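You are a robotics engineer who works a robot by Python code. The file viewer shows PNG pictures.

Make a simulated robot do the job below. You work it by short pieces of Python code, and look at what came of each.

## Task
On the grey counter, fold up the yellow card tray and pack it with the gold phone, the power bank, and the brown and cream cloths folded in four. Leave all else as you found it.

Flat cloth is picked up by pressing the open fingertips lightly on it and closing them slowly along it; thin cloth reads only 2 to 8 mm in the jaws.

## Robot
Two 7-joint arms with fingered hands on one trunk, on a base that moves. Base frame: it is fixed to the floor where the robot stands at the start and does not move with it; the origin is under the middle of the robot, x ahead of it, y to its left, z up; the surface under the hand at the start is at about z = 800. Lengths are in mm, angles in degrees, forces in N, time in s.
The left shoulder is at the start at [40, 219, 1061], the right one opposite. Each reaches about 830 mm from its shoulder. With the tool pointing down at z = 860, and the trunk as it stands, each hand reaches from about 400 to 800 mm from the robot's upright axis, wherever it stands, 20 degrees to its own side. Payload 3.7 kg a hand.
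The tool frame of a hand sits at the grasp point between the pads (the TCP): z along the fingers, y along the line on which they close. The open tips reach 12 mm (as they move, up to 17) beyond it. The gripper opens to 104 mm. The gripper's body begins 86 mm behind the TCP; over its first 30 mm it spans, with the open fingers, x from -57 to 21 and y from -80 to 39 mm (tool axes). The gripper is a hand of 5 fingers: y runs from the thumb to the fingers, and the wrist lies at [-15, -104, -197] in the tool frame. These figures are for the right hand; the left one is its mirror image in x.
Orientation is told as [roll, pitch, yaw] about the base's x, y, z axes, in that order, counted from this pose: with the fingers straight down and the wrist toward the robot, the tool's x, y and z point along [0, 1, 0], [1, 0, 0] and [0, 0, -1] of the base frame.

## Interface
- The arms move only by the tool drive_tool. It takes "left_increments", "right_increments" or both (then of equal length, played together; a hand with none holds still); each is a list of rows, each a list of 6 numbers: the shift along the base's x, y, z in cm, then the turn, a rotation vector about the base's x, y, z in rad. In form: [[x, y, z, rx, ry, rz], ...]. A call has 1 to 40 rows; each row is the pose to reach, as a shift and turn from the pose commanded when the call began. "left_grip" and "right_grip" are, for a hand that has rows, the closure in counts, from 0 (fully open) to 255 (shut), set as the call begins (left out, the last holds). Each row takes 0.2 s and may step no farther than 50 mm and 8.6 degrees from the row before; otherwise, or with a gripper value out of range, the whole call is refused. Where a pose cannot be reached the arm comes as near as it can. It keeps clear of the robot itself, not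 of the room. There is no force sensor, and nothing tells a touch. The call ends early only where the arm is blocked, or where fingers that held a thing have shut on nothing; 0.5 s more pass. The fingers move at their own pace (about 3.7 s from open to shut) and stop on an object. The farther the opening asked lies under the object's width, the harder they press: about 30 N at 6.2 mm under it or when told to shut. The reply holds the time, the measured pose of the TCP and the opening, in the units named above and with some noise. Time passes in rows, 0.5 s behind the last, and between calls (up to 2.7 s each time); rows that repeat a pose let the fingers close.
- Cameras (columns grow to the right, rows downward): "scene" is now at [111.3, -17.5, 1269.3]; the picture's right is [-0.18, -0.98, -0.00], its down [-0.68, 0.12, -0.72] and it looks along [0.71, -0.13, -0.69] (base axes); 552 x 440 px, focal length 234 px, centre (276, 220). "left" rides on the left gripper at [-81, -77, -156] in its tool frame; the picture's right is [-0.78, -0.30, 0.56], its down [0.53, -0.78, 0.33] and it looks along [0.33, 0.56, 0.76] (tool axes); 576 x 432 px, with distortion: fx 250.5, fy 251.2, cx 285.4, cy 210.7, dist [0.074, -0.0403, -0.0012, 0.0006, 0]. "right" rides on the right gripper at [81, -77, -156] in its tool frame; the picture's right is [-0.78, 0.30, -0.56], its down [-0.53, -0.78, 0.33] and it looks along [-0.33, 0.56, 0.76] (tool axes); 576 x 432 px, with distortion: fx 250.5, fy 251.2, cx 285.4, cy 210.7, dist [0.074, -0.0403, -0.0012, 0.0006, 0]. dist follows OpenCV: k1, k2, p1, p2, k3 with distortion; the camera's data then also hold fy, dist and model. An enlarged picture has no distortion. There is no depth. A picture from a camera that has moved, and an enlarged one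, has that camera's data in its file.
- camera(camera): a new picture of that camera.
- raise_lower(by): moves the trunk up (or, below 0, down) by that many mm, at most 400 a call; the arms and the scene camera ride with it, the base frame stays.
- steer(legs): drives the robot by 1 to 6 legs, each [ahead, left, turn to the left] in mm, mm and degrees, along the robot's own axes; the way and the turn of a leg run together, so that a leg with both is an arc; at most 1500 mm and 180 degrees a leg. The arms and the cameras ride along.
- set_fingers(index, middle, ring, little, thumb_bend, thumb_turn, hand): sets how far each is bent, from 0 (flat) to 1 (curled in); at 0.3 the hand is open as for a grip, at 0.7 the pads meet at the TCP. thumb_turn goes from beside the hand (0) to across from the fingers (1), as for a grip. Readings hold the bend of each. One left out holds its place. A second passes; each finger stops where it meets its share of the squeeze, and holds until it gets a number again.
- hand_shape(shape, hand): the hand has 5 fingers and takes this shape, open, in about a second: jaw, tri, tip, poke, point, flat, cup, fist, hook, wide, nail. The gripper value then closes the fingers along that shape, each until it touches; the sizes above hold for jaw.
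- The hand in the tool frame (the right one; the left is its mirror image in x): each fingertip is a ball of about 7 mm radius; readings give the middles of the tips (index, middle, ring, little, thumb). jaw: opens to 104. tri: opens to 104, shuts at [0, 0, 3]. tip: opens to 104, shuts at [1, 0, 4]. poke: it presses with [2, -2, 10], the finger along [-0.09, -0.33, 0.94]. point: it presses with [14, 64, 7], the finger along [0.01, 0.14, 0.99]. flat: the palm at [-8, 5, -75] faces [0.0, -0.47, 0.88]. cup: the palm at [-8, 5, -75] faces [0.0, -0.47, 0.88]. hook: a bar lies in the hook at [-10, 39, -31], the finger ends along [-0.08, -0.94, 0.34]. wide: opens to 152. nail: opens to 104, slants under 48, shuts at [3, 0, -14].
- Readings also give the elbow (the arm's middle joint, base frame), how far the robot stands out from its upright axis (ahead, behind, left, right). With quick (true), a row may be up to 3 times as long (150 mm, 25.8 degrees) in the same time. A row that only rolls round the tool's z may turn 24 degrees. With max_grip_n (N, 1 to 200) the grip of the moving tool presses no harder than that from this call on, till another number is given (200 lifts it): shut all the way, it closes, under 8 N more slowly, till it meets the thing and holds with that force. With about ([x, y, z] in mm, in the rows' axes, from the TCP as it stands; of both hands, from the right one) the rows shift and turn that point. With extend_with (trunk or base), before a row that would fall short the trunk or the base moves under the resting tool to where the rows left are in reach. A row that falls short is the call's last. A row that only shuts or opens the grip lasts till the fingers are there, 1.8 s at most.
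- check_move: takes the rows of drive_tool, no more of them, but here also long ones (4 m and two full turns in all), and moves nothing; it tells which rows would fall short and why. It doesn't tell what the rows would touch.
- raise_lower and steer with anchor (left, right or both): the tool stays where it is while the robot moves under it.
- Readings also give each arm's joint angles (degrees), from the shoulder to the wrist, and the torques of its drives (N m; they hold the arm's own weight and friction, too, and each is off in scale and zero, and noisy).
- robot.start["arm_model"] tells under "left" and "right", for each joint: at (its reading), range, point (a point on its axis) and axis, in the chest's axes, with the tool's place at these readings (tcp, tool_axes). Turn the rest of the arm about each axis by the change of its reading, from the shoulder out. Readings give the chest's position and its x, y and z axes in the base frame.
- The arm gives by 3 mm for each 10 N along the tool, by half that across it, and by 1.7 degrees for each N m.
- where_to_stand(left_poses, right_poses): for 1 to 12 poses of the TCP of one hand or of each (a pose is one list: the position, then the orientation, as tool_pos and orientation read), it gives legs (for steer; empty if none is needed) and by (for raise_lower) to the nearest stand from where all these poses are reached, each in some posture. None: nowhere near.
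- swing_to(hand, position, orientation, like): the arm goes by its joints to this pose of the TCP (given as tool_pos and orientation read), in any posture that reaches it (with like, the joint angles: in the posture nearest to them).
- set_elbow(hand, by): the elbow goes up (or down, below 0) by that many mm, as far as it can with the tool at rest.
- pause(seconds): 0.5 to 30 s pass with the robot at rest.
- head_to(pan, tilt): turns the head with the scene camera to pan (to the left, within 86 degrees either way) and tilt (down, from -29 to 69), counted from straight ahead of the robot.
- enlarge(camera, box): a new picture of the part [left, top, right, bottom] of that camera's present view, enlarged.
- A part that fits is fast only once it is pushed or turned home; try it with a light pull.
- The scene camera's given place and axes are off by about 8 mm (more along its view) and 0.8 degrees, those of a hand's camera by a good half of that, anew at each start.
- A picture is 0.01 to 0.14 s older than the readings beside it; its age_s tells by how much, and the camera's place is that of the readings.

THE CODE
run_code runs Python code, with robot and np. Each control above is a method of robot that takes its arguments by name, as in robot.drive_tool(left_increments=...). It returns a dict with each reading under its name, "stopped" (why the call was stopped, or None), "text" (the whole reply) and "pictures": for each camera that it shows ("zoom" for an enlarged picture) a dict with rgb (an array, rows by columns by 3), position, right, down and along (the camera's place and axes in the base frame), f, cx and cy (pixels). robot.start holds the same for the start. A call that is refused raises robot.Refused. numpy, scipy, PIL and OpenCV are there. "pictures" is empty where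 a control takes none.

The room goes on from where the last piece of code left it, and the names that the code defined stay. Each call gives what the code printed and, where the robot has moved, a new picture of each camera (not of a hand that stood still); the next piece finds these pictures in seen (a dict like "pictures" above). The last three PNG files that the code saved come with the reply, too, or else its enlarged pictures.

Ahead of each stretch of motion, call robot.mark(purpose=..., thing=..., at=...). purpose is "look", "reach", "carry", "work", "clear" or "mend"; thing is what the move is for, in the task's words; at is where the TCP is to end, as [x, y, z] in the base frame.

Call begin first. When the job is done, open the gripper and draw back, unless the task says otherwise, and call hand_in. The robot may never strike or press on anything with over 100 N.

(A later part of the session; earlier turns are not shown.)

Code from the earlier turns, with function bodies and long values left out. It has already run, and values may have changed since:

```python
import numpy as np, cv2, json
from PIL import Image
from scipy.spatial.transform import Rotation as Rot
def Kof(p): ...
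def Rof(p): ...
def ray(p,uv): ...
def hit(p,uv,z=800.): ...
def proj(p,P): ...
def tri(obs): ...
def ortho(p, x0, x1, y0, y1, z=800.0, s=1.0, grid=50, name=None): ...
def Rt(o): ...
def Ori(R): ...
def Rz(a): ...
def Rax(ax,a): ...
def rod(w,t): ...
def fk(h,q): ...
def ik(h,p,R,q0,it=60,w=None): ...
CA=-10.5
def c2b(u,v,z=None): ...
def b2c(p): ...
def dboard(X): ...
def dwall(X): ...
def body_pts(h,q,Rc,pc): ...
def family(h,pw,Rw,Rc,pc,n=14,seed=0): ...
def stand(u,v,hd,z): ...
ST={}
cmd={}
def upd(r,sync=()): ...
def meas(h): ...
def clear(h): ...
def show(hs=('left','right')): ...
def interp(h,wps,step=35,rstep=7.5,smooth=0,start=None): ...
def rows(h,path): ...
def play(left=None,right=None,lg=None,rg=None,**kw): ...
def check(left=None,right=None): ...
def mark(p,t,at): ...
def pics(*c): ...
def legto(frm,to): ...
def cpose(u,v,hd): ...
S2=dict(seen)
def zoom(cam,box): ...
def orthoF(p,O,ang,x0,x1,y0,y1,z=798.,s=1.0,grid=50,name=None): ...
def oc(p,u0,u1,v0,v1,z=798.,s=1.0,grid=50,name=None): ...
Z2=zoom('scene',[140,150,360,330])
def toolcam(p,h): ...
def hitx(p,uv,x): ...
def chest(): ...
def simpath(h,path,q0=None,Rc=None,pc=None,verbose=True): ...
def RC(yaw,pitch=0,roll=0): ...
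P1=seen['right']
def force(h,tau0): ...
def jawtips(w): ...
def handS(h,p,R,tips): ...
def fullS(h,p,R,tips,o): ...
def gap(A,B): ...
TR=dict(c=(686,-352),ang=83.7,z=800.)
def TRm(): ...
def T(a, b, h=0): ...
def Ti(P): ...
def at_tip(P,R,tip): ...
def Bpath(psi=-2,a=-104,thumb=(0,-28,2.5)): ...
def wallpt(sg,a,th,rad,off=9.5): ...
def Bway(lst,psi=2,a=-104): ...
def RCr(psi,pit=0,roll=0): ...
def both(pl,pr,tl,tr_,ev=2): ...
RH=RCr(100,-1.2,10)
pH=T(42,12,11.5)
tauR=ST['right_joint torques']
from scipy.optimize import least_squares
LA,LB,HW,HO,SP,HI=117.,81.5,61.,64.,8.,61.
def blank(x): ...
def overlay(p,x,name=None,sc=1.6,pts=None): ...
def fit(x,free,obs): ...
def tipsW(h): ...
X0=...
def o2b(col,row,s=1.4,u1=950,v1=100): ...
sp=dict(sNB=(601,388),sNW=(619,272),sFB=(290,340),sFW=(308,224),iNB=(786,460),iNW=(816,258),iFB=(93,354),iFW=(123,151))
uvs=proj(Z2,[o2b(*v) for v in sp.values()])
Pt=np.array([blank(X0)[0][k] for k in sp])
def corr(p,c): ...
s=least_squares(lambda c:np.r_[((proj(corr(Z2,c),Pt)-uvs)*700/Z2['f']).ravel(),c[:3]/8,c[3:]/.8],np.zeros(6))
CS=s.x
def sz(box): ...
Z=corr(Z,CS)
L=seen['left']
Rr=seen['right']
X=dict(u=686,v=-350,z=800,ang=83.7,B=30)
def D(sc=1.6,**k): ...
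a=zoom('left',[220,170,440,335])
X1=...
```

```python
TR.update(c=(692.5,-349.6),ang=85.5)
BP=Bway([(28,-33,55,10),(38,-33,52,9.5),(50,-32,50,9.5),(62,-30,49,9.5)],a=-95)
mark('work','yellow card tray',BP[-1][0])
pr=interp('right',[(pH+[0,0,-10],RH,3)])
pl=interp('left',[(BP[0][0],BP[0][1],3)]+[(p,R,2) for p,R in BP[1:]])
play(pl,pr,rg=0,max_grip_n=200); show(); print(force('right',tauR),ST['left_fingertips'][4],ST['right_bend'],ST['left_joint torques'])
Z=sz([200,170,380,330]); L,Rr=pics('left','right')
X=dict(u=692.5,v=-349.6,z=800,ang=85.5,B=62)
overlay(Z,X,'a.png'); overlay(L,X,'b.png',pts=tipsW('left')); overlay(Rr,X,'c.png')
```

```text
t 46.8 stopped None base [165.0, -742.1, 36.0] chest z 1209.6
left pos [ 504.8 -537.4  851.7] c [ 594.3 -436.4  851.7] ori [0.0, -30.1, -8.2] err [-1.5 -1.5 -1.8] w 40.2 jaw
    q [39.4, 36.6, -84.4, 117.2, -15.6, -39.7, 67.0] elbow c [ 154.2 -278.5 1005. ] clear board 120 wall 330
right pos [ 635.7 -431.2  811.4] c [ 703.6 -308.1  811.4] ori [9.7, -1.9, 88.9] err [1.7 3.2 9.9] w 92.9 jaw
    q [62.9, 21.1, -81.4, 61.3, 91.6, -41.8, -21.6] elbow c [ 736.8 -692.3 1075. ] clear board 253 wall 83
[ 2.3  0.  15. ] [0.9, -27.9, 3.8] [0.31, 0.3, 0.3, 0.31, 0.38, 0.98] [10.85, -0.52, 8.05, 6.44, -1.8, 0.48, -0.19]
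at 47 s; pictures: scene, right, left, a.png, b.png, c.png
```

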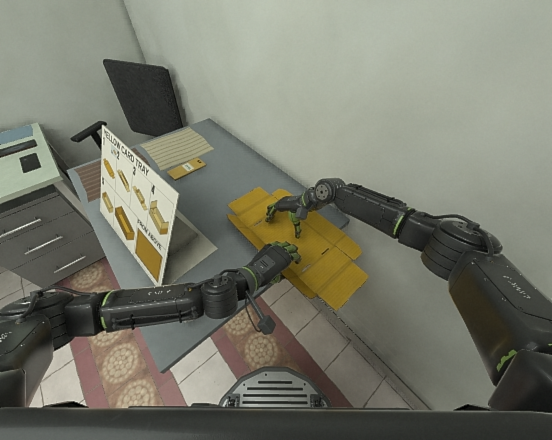

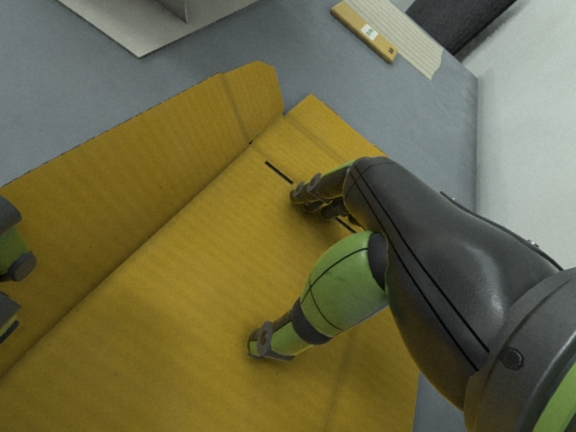

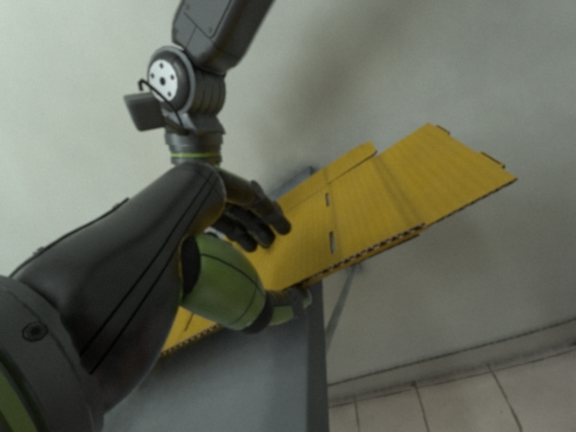

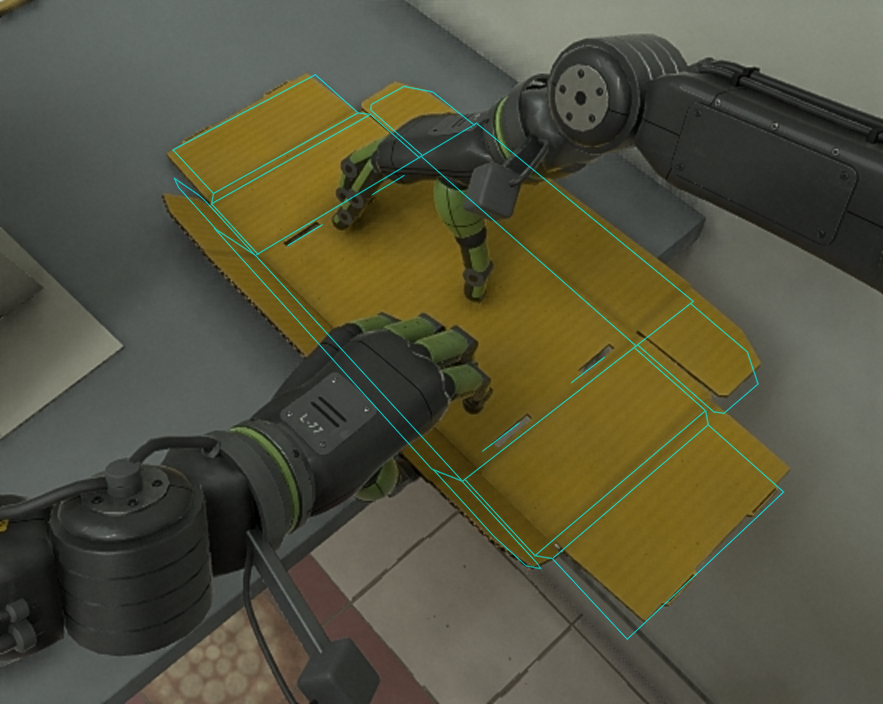

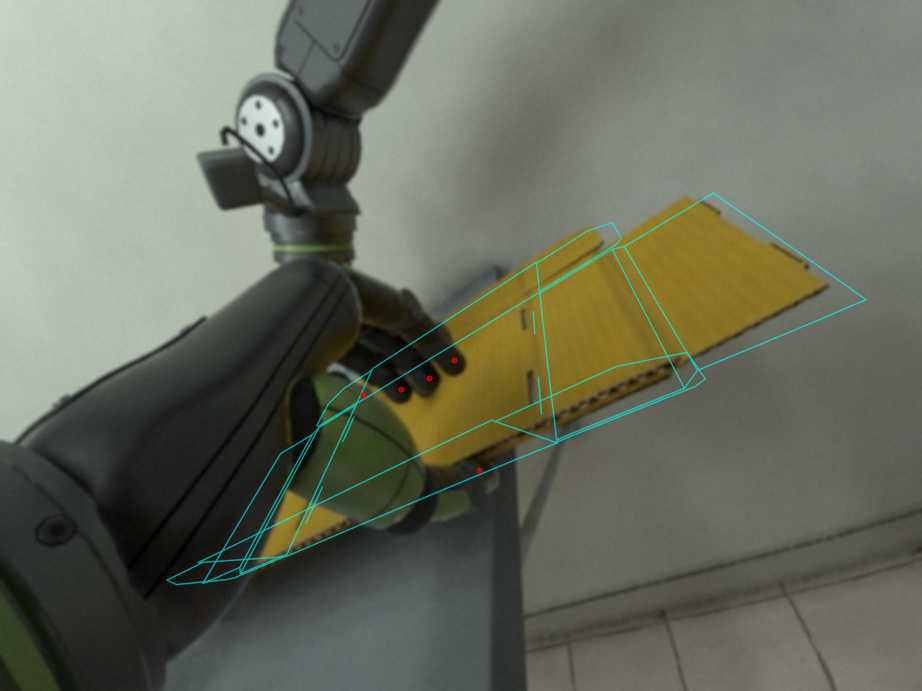

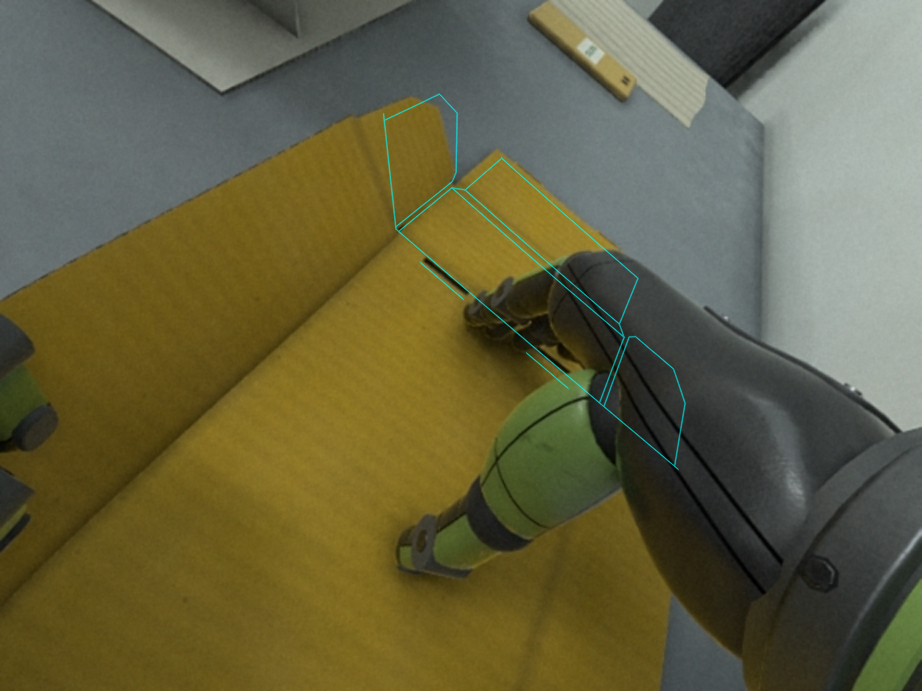

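```python
X2=fit(X1,['u','v','z','ang','roll','pitch','B','N','F'],[
 (Z,D(sFB=(301,232),sNB=(512,431),sNW=(599,357),cNW=(637,332),iNB=(645,619),iNW=(789,469),iFB=(167,154),iFW=(308,74),eFB2=(163,196))),
 (L,D(sNB=(531,389),sNW=(524,319),iNB=(827,287),iNW=(688,197))),
 (Rr,D(sFB=(446,276),cFB=(401,231),iFB=(497,150),wFB=(354,117),eFB1=(412,97)))])
for k in('cNB','cNW','cFB','cFW','wNB','wNW'): print(k,b2c(blank(X2)[0][k]))
print(b2c(tipsW('left')[4]),b2c(tipsW('right')))
TR.update(c=(X2['u'],X2['v']),ang=X2['ang'])
def level(psi,roll,tips,idx=(1,2)):
    best=None
    for pit in np.arange(-15,15,.25):
        h=(tips@RCr(psi,pit,roll).T)[:,2]; e=abs(h[:4].min()-h[4])
        if best is None or e<best[0]: best=(e,pit)
    return RCr(psi,best[1],roll)
tj=np.array(ST['right_fingertips'])
BP=Bway([(50,-32,52,9.5),(70,-32,50,9.5),(90,-32,49,9.5),(105,-32,49,9.5),(120,-32,49,9.5)],a=-97)
oL=simpath('left',BP); SL=[fullS('left',p,R,jawtips(40),o) for (p,R),o in zip(BP,oL)]
for psi,roll,ath in[(84,20,-20),(84,28,-20),(88,28,-25),(84,32,-25),(78,30,-25)]:
    R=level(psi,roll,tj); p=at_tip(T(ath,-68,7),R,tj[4])
    o=simpath('right',interp('right',[(p,R)])); SR=fullS('right',p,R,tj,o[-1])
    print(psi,roll,[gap(s,SR) for s in SL]); print(Ti(tj@R.T+p).round(0).tolist())
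```

```text
{'u': 699.2, 'v': -345.4, 'z': 798.8, 'ang': 88.0, 'roll': -0.1, 'pitch': -0.1, 'B': 44.3, 'N': -0.2, 'F': -0.1} res [2.3 4.2 5.2 1.4 0.6 0.7 1.7 2.7 2.1 3.6 2.2 1.9 2.3 2.7 2.1 2.9 0.5 1.5]
cNB [ 613.7 -459.5  798.5]
cNW [ 776.6 -465.2  798.7]
cFB [ 621.8 -225.6  798.9]
cFW [ 784.7 -231.3  799.1]
wNB [ 570. -458.  841.]
wNW [ 837.5 -467.3  798.8]
[ 572.  -436.4  834.4] [[ 687.8 -252.7  811.5]
 [ 703.1 -248.5  808.4]
 [ 720.2 -245.5  807.9]
 [ 739.3 -246.1  825.2]
 [ 714.1 -365.1  808.4]]
left end q [ 43.8  27.8 -84.  108.2 -12.4 -38.5  66.4] elbow c [ 206.4 -285.1 1002.3] min board 98 wall 272 err 0.0
right end q [ 60.5  24.4 -86.6  76.8  70.9 -30.2  21.4] elbow c [ 739.6 -713.2 1065.6] min board 207 wall 101 err 0.0
84 20 [(27, 6, 8), (14, 6, 8), (6, 4, 8), (0, 7, 9), (-3, 7, 9)]
[[95.0, -64.0, 17.0], [96.0, -49.0, 11.0], [94.0, -32.0, 7.0], [88.0, -11.0, 21.0], [-20.0, -68.0, 7.0]]
right end q [ 56.5  25.3 -81.4  73.4  86.4 -28.3   7.1] elbow c [ 735.3 -724.6 1050.5] min board 227 wall 90 err 0.0
84 28 [(38, 6, 8), (22, 6, 8), (10, 6, 8), (7, 6, 8), (4, 23, 2)]
[[95.0, -61.0, 21.0], [95.0, -47.0, 13.0], [94.0, -31.0, 7.0], [87.0, -8.0, 17.0], [-20.0, -68.0, 7.0]]
right end q [ 55.8  24.9 -79.6  72.1  92.1 -31.3  -1.9] elbow c [ 733.1 -723.8 1047.5] min board 232 wall 89 err 0.0
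88 28 [(40, 6, 8), (23, 6, 8), (11, 6, 8), (7, 6, 8), (4, 23, 2)]
[[90.0, -69.0, 21.0], [91.0, -55.0, 13.0], [91.0, -39.0, 7.0], [86.0, -16.0, 17.0], [-25.0, -68.0, 7.0]]
right end q [ 53.9  26.4 -78.3  72.9  93.3 -28.2   0.5] elbow c [ 733.2 -735.1 1041.4] min board 241 wall 87 err 0.0
84 32 [(42, 19, 29), (28, 6, 8), (14, 6, 8), (8, 6, 8), (3, 23, 2)]
[[89.0, -59.0, 23.0], [90.0, -45.0, 14.0], [88.0, -29.0, 7.0], [81.0, -6.0, 15.0], [-25.0, -68.0, 7.0]]
right end q [ 55.8  28.2 -82.6  77.6  76.6 -24.2  21.8] elbow c [ 740.6 -740.  1050.4] min board 233 wall 88 err 0.1
78 30 [(38, 6, 8), (22, 6, 8), (10, 6, 8), (6, 6, 8), (-3, 23, 2)]
[[88.0, -48.0, 22.0], [87.0, -34.0, 13.0], [84.0, -19.0, 7.0], [74.0, 4.0, 16.0], [-25.0, -68.0, 7.0]]
at 47 s; pictures: none, as the robot has not moved
```

```python
RH=level(86,30,tj); pH=at_tip(T(-12,-67,7),RH,tj[4])
BP=Bway([(32,-32,56,9),(18,-32,56,10)],a=-100)
pl=interp('left',[(p,R,2) for p,R in BP])
p0,Rq=cmd['right']
pr=interp('right',[(p0+[0,0,4],None,3),(p0+[0,0,15],None,1),(pH+[0,0,6],RH,5),(pH+[0,0,-7],RH,3)])
both(pl,pr,jawtips(40),tj)
mark('work','yellow card tray',pH)
play(pl,pr); show(); print(ST['right_bend'],Ti(tipsW('right')))
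Z=sz([200,170,380,330]); L,Rr=pics('left','right')
X=dict(X2,B=22,roll=0,pitch=0,N=0,F=0)
overlay(Z,X,'a.png'); overlay(L,X,'b.png',pts=tipsW('left')); overlay(Rr,X,'c.png')
```

```text
left end q [ 32.2  37.3 -82.2 113.9 -25.8 -34.2  71. ] elbow c [ 131.8 -296.1  987.8] min board 122 wall 334 err 0.0
right end q [ 54.6  22.5 -77.8  67.5  94.9 -30.7  -4.6] elbow c [ 724.5 -715.2 1040. ] min board 227 wall 81 err 0.0
min hand gap (51, 23, 28) at row 8 of 12
t 50.2 stopped None base [165.0, -742.1, 36.0] chest z 1209.5
left pos [ 489.5 -539.2  823.5] c [ 579.6 -441.   823.5] ori [0.1, -31.9, -8.4] err [-1.  -1.1  0.2] w 39.4 jaw
    q [31.4, 37.5, -81.8, 114.7, -25.8, -34.8, 70.2] elbow c [ 130.3 -297.1  987.1] clear board 130 wall 347
right pos [ 574.6 -408.2  813.9] c [ 639.4 -296.7  813.9] ori [30.3, -5.8, 72.1] err [0.7 1.2 6.2] w 96.5 jaw
    q [54.9, 22.8, -77.0, 68.7, 93.1, -32.1, -2.4] elbow c [ 727.5 -715.3 1042.1] clear board 227 wall 116
[0.31, 0.3, 0.3, 0.31, 0.34, 0.96] [[104.  -62.9  20.3]
 [105.1 -48.2  11. ]
 [104.3 -33.    5.5]
 [ 98.   -9.8  14.8]
 [-13.9 -70.2   7.4]]
at 51 s; pictures: scene, right, left, a.png, b.png, c.png
```

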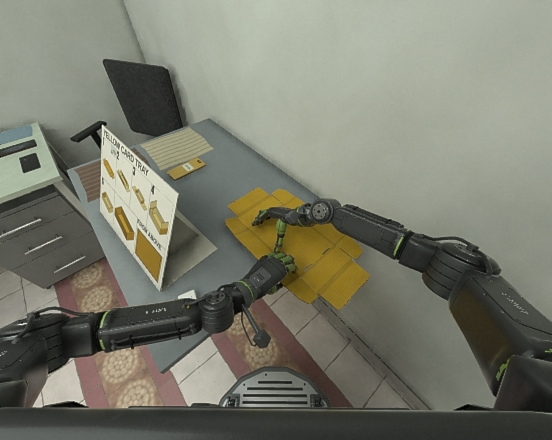

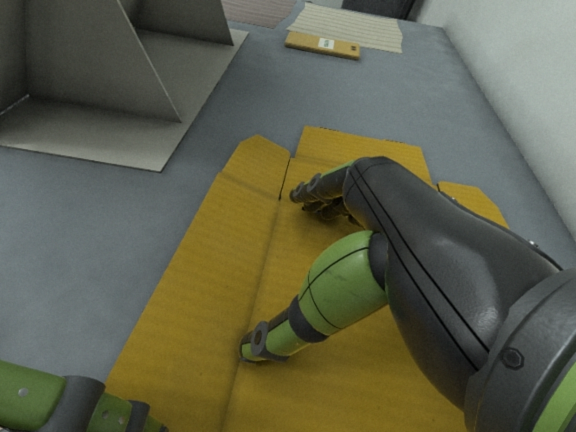

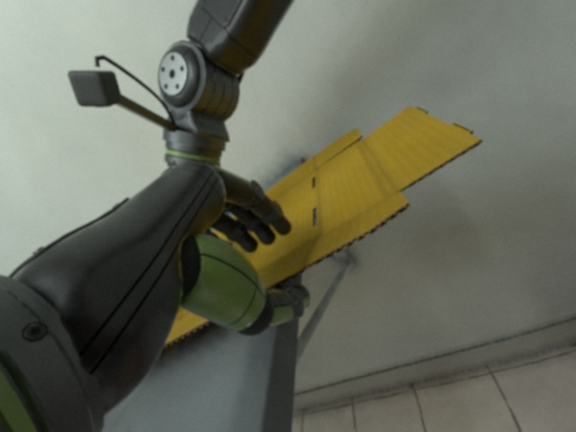

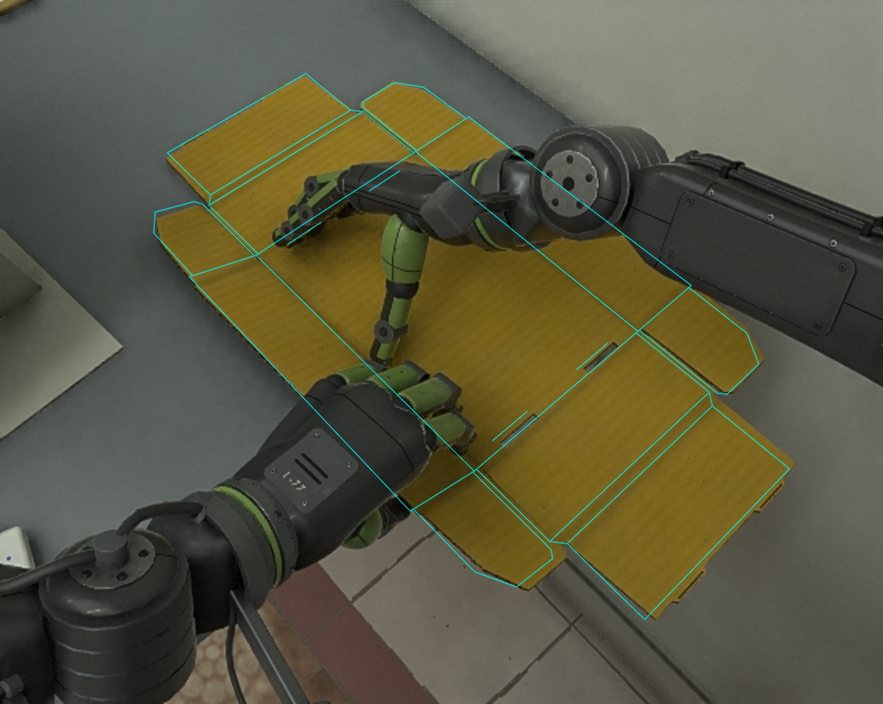

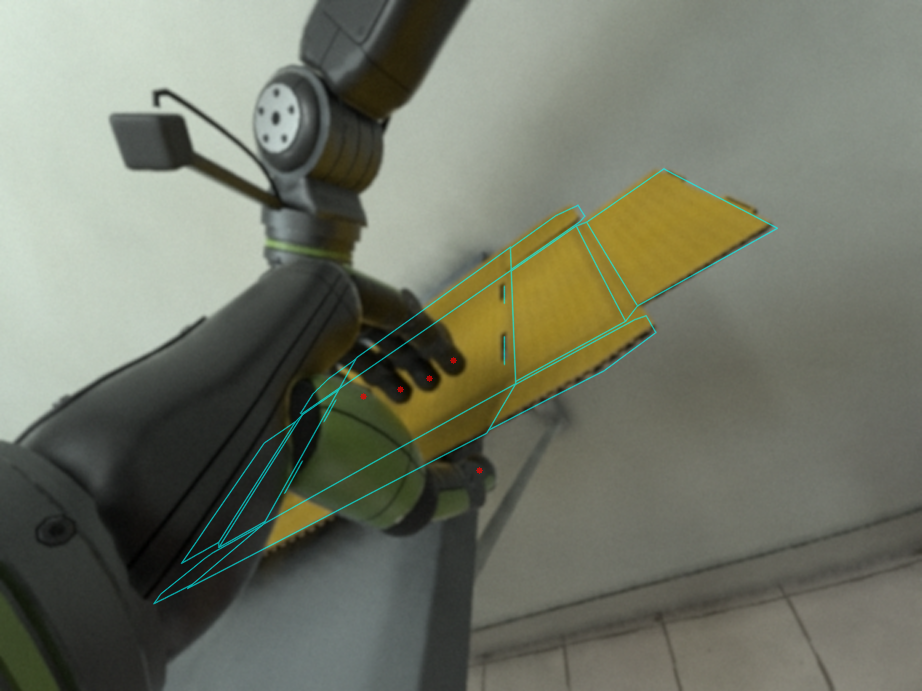

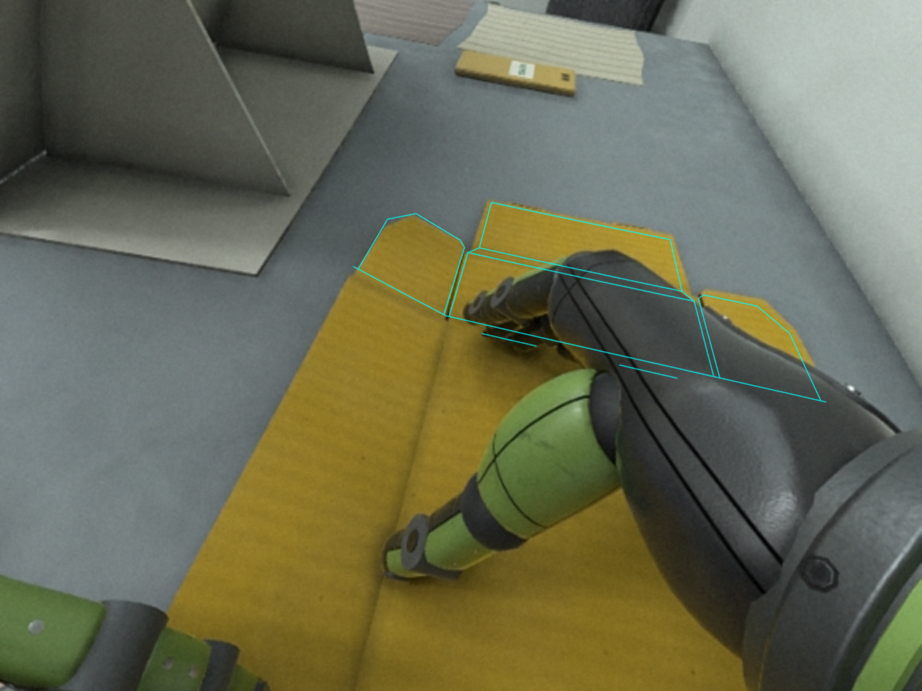

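```python
BP=Bway([(32,-32,55,9),(45,-32,53,8),(58,-32,52,7.5),(71,-32,51,7.5),(84,-32,50,7.5),(95,-32,50,7.5),(106,-32,50,7),(116,-32,50,7)],a=-101)
pl=interp('left',[(p,R,2) for p,R in BP])
p0,Rq=cmd['right']; tw=np.array(ST['right_fingertips'])@Rq.T+p0
ax=tw[2]-tw[4]; ax[2]=0; Rr_=Rax(ax,8); p1=tw[4]+Rr_@(p0-tw[4])
pr=interp('right',[(p0,Rq,10),(p1,Rr_@Rq,5)])
both(pl,pr,jawtips(40),np.array(ST['right_fingertips'])); print(Ori(Rr_@Rq))
mark('work','yellow card tray',BP[-1][0])
play(pl,pr); show(); print(ST['right_bend'],Ti(tipsW('right')),Ti(tipsW('left')[4]))
Z=sz([200,170,380,330]); L,Rr=pics('left','right')
X=dict(X2,B=112,roll=0,pitch=0,N=0,F=0)
overlay(Z,X,'a.png'); overlay(L,X,'b.png',pts=tipsW('left')); overlay(Rr,X,'c.png')
```

```text
left end q [ 43.1  27.5 -83.5 108.8 -12.5 -39.3  65.6] elbow c [ 206.4 -286.9  999. ] min board 100 wall 273 err 0.1
right end q [ 49.2  21.2 -68.5  62.4 105.8 -35.4 -18. ] elbow c [ 711.  -720.  1018.2] min board 231 wall 97 err 0.0
min hand gap (4, 6, 8) at row 15 of 16
[38.1 -7.9 70.9]
t 54.5 stopped None base [165.0, -742.1, 36.0] chest z 1210.8
left pos [ 558.1 -555.5  863.6] c [ 650.  -444.5  863.6] ori [0.0, -31.7, -8.3] err [-2.5 -0.8  0.1] w 38.9 jaw
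    q [42.7, 27.8, -83.5, 109.7, -12.6, -40.0, 65.4] elbow c [ 204.8 -287.4 1000.1] clear board 104 wall 277
right pos [ 577.7 -409.9  816. ] c [ 642.7 -297.8  816. ] ori [38.0, -7.1, 71.1] err [2.9 0.1 7. ] w 93.1 jaw
    q [50.3, 21.5, -69.0, 63.2, 104.6, -36.2, -15.6] elbow c [ 715.2 -719.6 1024.1] clear board 250 wall 95
[0.31, 0.3, 0.3, 0.31, 0.38, 0.97] [[102.7 -58.4  24.6]
 [104.2 -45.   13.5]
 [103.6 -30.6   6.8]
 [ 96.9  -6.5  12. ]
 [-10.8 -66.8   9.2]] [-102.3  -65.8   47.5]
at 55 s; pictures: scene, right, left, a.png, b.png, c.png
```

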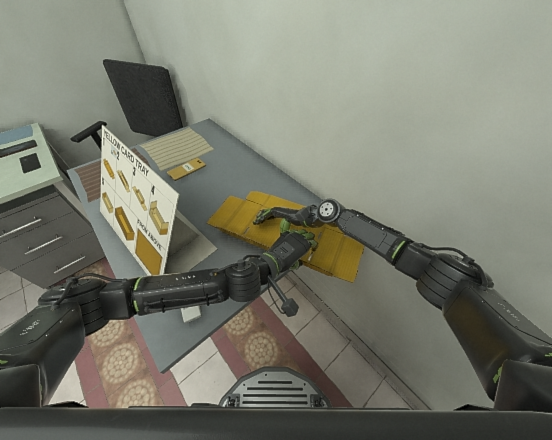

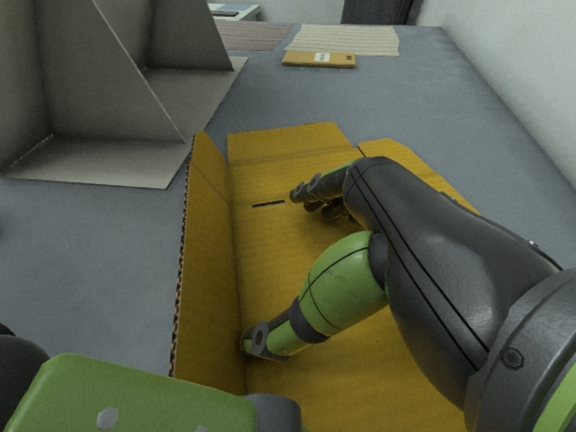

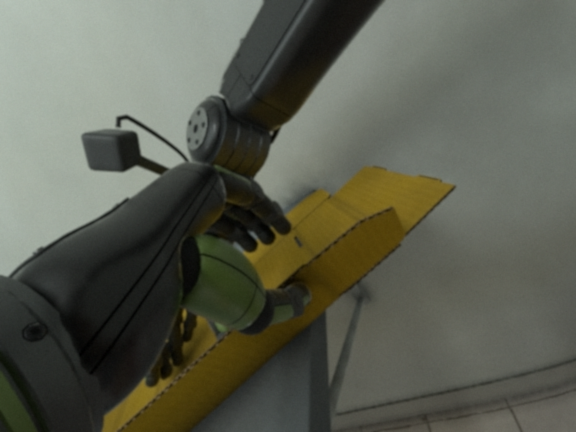

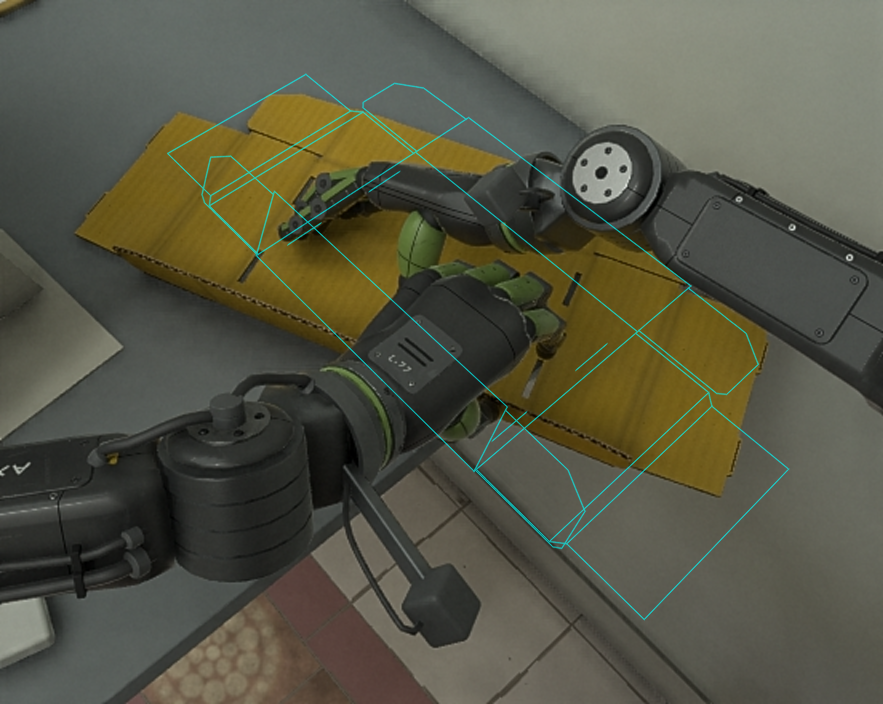

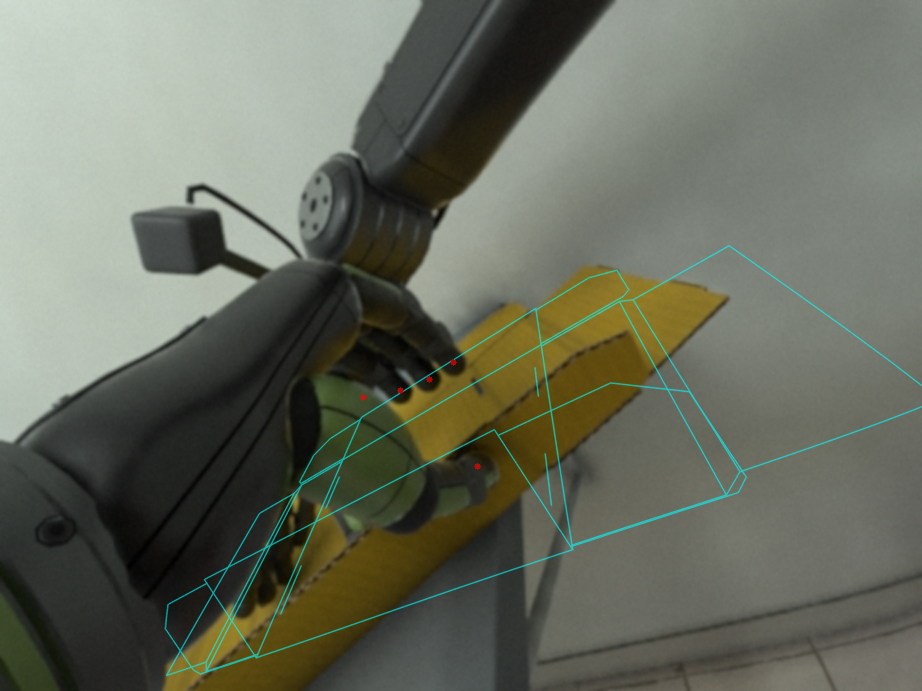

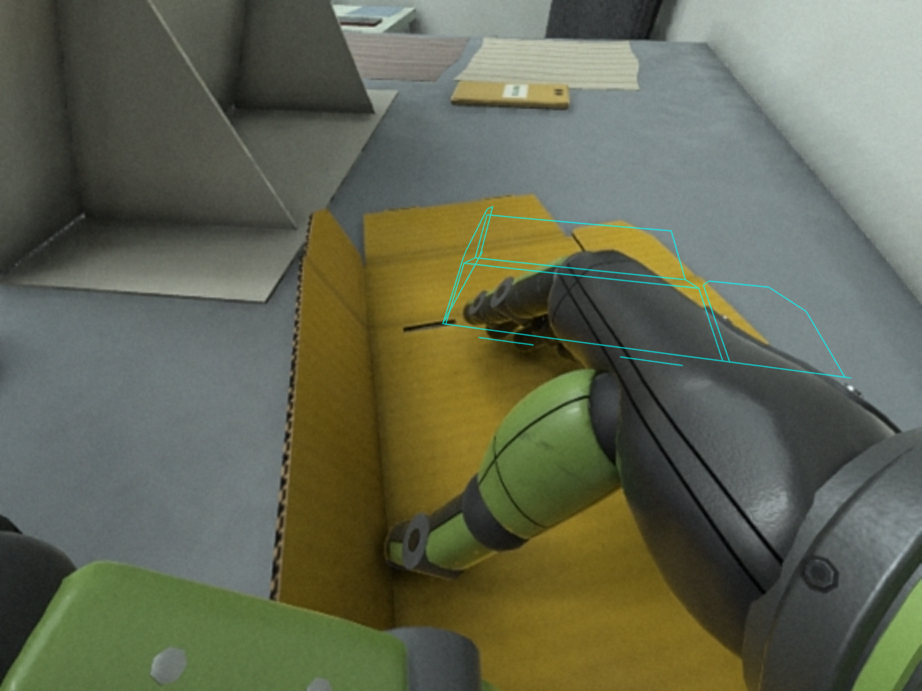

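```python
X3=fit(dict(X,ang=110,B=75),['u','v','z','ang','B'],[
 (Z,D(sFB=(248,268),sNB=(532,380),sNW=(573,289),cNW=(595,254),iNB=(721,495),iFB=(75,234),iFW=(179,113),cFW=(321,156))),
 (L,D(iNB=(728,297),eNB2=(628,333))),
 (Rr,D(sFB=(429,325),iFB=(363,214),iFW=(535,195),wFB=(304,248)))])
for k in('cNB','cNW','cFB','cFW','wNB','wNW','eNW1','eNW2','iFB','iNW'): print(k,b2c(blank(X3)[0][k]))
overlay(Z,X3,'a.png'); overlay(Rr,X3,'c.png')
```

```text
{'u': 692.0, 'v': -319.5, 'z': 799.5, 'ang': 111.0, 'B': 75.0} res [4.6 4.2 3.9 1.4 1.6 2.6 1.8 1.6 4.3 4.2 2.  1.4 4.6 2.2]
cNB [ 657.8 -457.9  799.5]
cNW [ 810.  -399.5  799.5]
cFB [ 574.  -239.5  799.5]
cFW [ 726.2 -181.1  799.5]
wNB [ 643.1 -463.6  858.4]
wNW [ 867.  -377.7  799.5]
eNW1 [ 881.9 -427.6  799.5]
eNW2 [ 875.4 -452.6  799.5]
iFB [ 534.7 -112.1  799.5]
iNW [ 849.3 -526.9  799.5]
at 55 s; pictures: a.png, c.png
```

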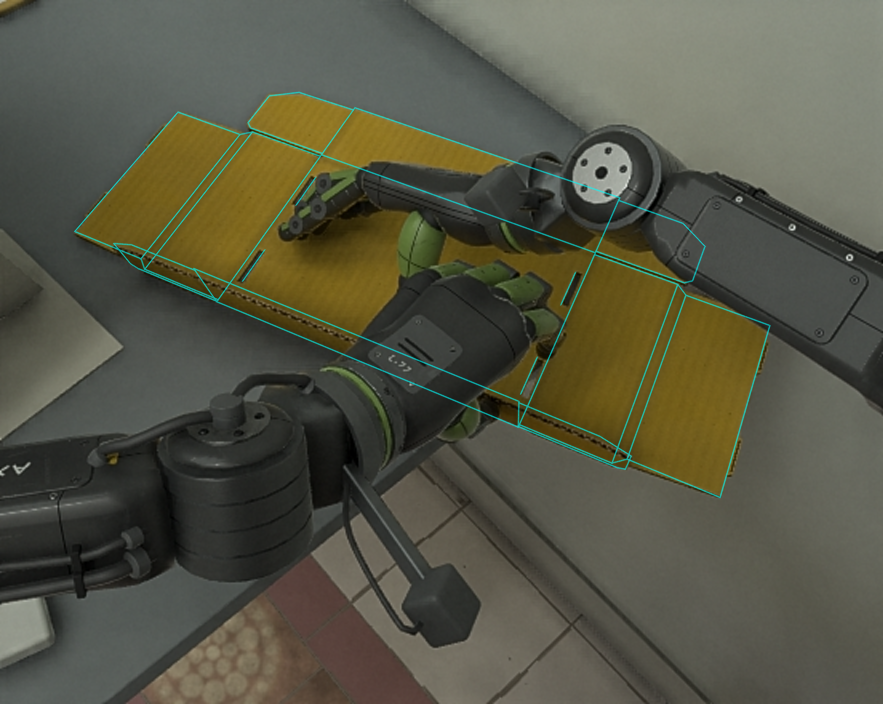

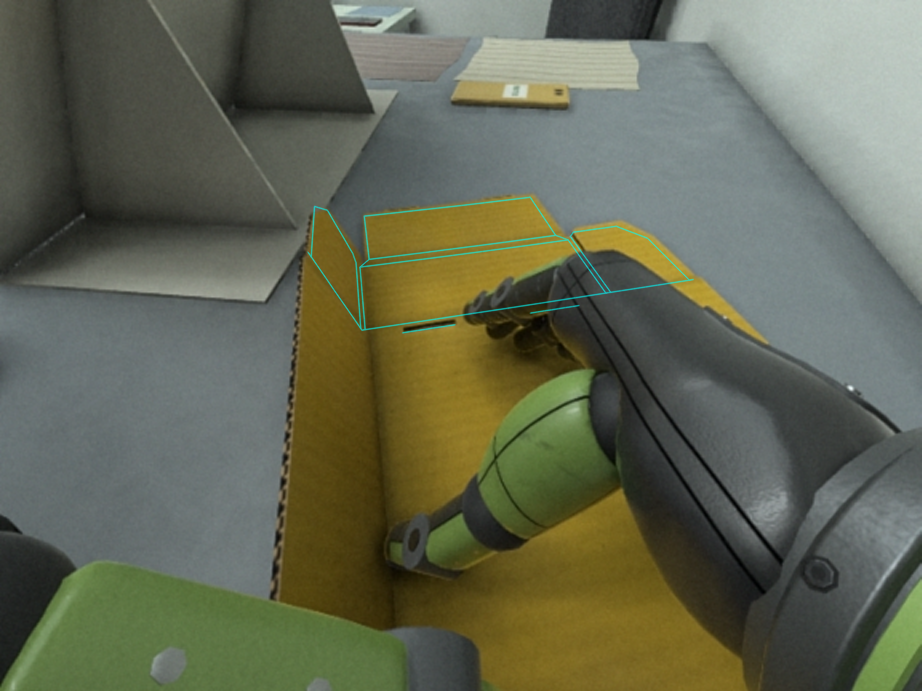

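```python
TR.update(c=(692,-319.5),ang=111.)
t=Ti(tipsW('left')[4]); o_=-t[1]-81.5; h_=t[2]+1.5; th=np.radians(75)
print('left thumb',t,'rad',o_*np.cos(th)+h_*np.sin(th),'off',o_*np.sin(th)-h_*np.cos(th)); print(Ti(tipsW('right')))
TM=(11,7,4)
def Bway2(lst,psi,a): return [(at_tip(wallpt(-1,a,th,rad,off),RC(psi,pit),TM),RC(psi,pit)) for th,pit,rad,off in lst]
BP=Bway2([(50,-35,56,24),(55,-35,53,13),(68,-35,52,10),(81,-35,52,9),(94,-35,52,8.5),(106,-35,52,8),(118,-35,52,8)],21,5)
pl=interp('left',[(T(-100,-115,70),RC(8,-33),4),(T(-50,-155,66),RC(16,-35),4),(BP[0][0],BP[0][1],3)],smooth=1)
pl+=interp('left',[(p,R,2) for p,R in BP[1:]],start=pl[-1])
both(pl[6:],[cmd['right']],jawtips(0),np.array(ST['right_fingertips']))
both(pl[:6],[cmd['right']],jawtips(30),np.array(ST['right_fingertips']))
```

```text
left thumb [ -95.2 -103.1   47.5] rad 52.937456615796165 off 8.203589612496037
[[ 90.6 -16.2  24.6]
 [ 86.8  -3.3  13.5]
 [ 80.6   9.8   6.8]
 [ 65.   29.4  12. ]
 [-10.6 -68.3   9.2]]
left end q [ 33.1  31.3 -74.2 106.9 -27.3 -46.   76. ] elbow c [ 163.  -304.3  978.8] min board 102 wall 302 err 0.1
right end q [ 48.9  20.9 -68.   62.  105.6 -35.7 -18.4] elbow c [ 709.4 -719.7 1018.3] min board 254 wall 97 err 0.0
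min hand gap (7, 11, 29) at row 16 of 17
left end q [ 31.6  33.1 -80.2 120.1 -26.4 -50.8  70.4] elbow c [ 150.  -306.   977.5] min board 109 wall 281 err 0.0
right end q [ 48.9  20.9 -68.   62.  105.6 -35.7 -18.4] elbow c [ 709.4 -719.7 1018.3] min board 254 wall 97 err 0.0
min hand gap (9, 6, 8) at row 0 of 6
at 55 s; pictures: none, as the robot has not moved
```

```python
mark('work','yellow card tray',BP[-1][0])
play(left=pl,lg=255); show(); print(ST['right_bend'],Ti(tipsW('right')),Ti(tipsW('left')))
Z=sz([200,170,380,330]); L,Rr=pics('left','right')
X=dict(X3,B=115)
overlay(Z,X,'a.png'); overlay(L,X,'b.png',pts=tipsW('left')); overlay(Rr,X,'c.png')
```

```text
t 60.2 stopped None base [165.0, -742.2, 36.0] chest z 1210.6
left pos [ 550.7 -460.1  850.1] c [ 625.3 -352.   850.1] ori [-0.1, -35.2, 10.5] err [-1.6 -0.8  2.7] w 0.0 jaw
    q [33.6, 32.1, -74.9, 108.1, -27.6, -46.7, 76.8] elbow c [ 161.6 -301.5  981. ] clear board 103 wall 306
right pos [ 580.1 -409.8  817.4] c [ 645.1 -297.2  817.4] ori [37.9, -7.3, 71.2] err [5.3 0.2 8.4] w 90.5 jaw
    q [50.4, 21.4, -68.6, 62.7, 105.1, -36.6, -16.4] elbow c [ 714.8 -718.7 1024. ] clear board 251 wall 92
[0.31, 0.3, 0.3, 0.31, 0.38, 0.98] [[ 90.3 -13.9  26.2]
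 [ 86.5  -1.   15.1]
 [ 80.3  12.2   8.5]
 [ 64.8  31.7  13.7]
 [ -8.2 -61.1   8.6]] [[-12.7 -69.7  47.4]
 [  3.9 -71.6  47.9]
 [ 19.9 -69.6  52.6]
 [ 36.  -76.3  63.4]
 [ -6.2 -79.2  42.8]]
at 61 s; pictures: scene, right, left, a.png, b.png, c.png
```

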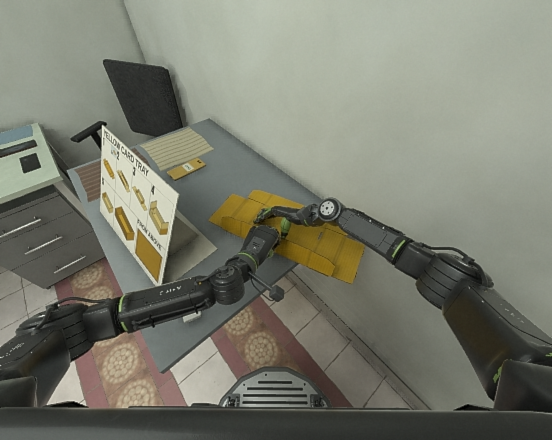

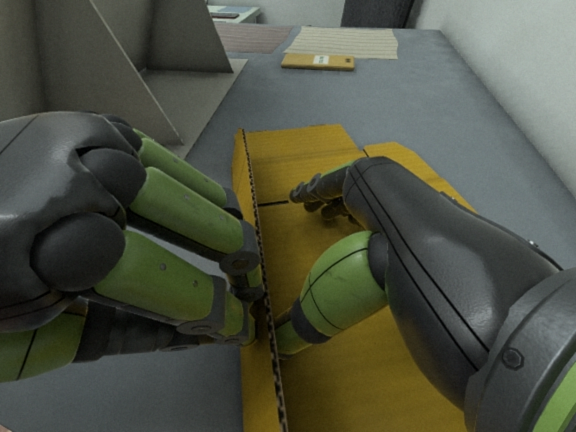

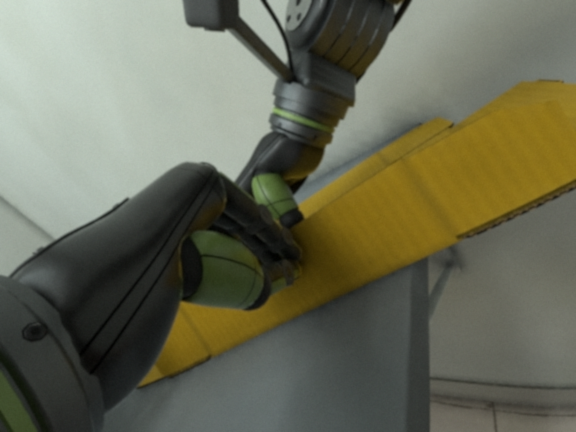

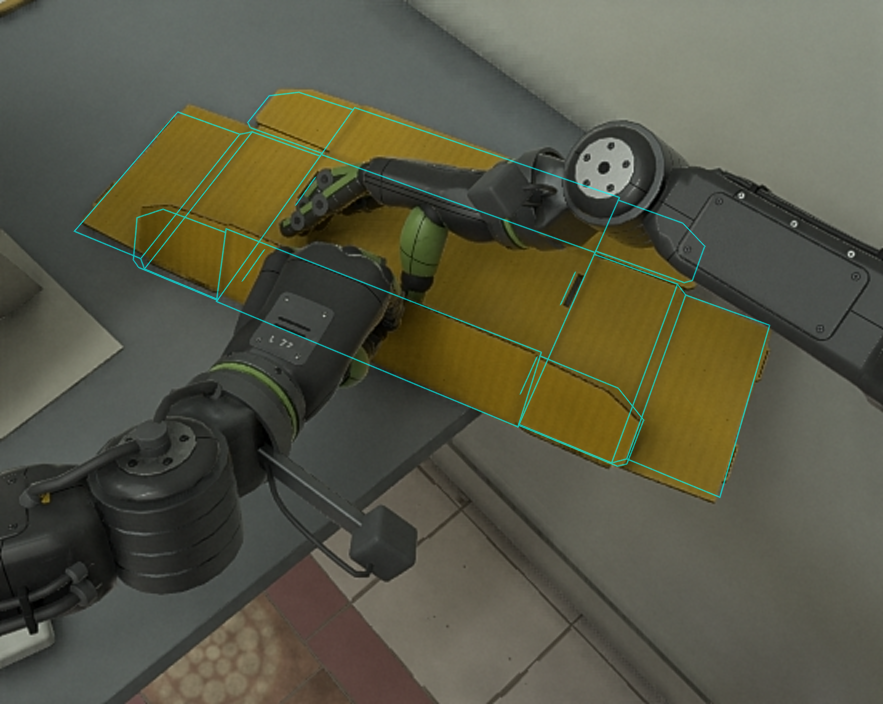

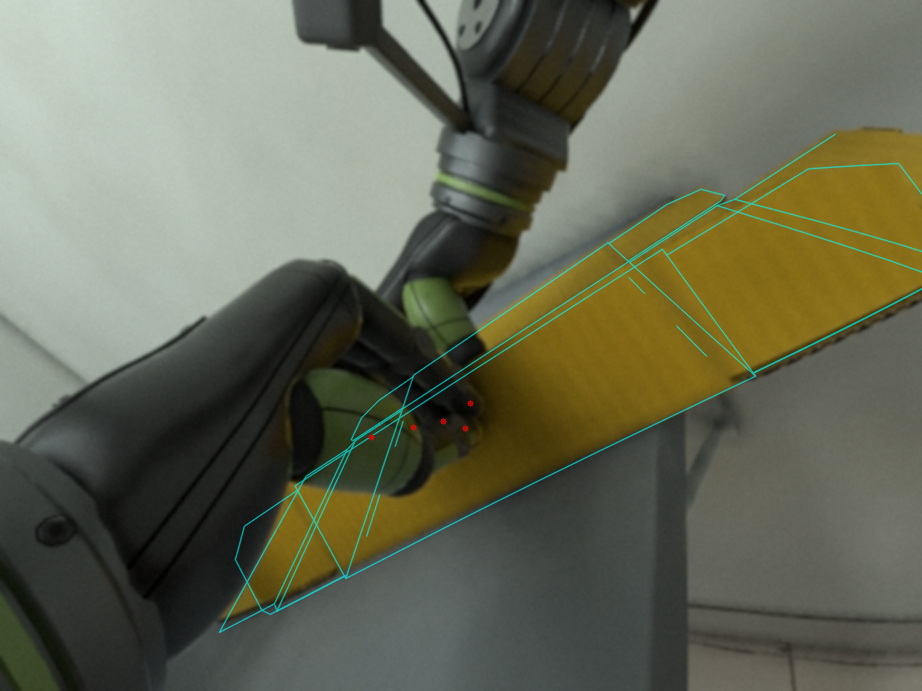

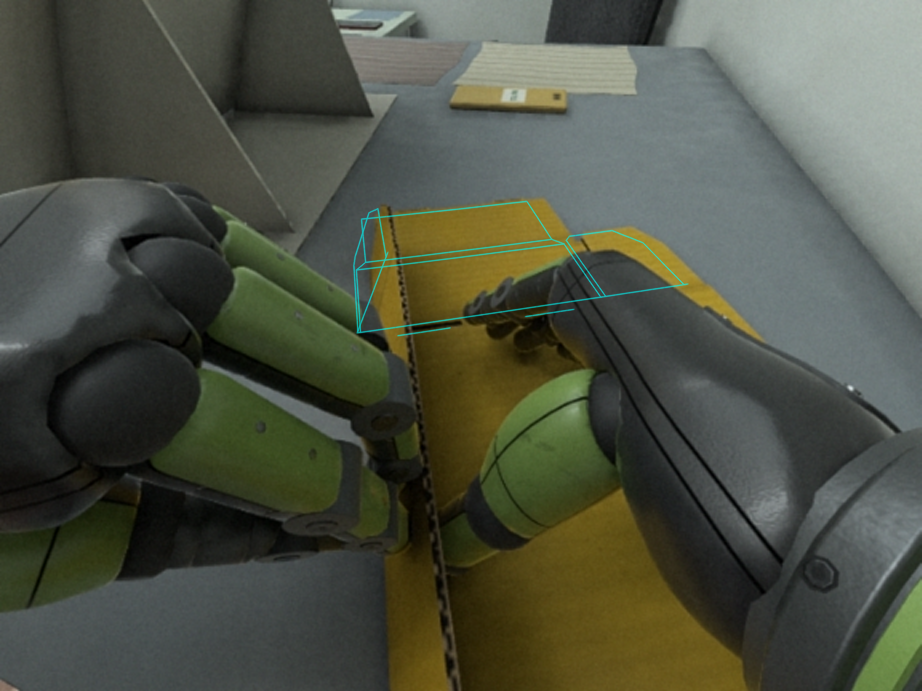

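```python
BP=Bway2([(100,-35,52,9),(84,-33,56,10)],21,5)
mark('clear','yellow card tray',BP[-1][0])
play(left=interp('left',[(BP[0][0],BP[0][1],2),(BP[1][0]+T(0,-8,8)-T(0,0,0),BP[1][1],2)])); show(); print(Ti(tipsW('right')))
Z=sz([200,170,380,330]); L,Rr=pics('left','right')
X=dict(X3,B=90,ang=110,u=694)
overlay(Z,X,'a.png'); overlay(Rr,X,'c.png')
```

```text
t 62.0 stopped None base [164.9, -742.1, 36.0] chest z 1210.6
left pos [ 510.8 -467.6  861.1] c [ 587.5 -366.7  861.1] ori [0.0, -33.0, 10.7] err [-1.  -0.8  0.4] w 0.0 jaw
    q [31.4, 36.7, -75.2, 117.6, -25.2, -52.0, 73.7] elbow c [ 134.5 -297.6  986.9] clear board 125 wall 341
right pos [ 575.6 -409.3  814.4] c [ 640.6 -297.6  814.4] ori [38.3, -7.7, 70.8] err [0.8 0.7 5.4] w 91.4 jaw
    q [49.6, 21.6, -68.6, 63.6, 104.9, -35.5, -16.3] elbow c [ 713.3 -721.  1020.8] clear board 250 wall 97
[[ 91.4 -17.9  23.6]
 [ 87.6  -5.   12.5]
 [ 81.9   7.9   6. ]
 [ 65.7  27.5  10.7]
 [ -6.1 -70.7   9.1]]
at 62 s; pictures: scene, right, left, a.png, c.png
```

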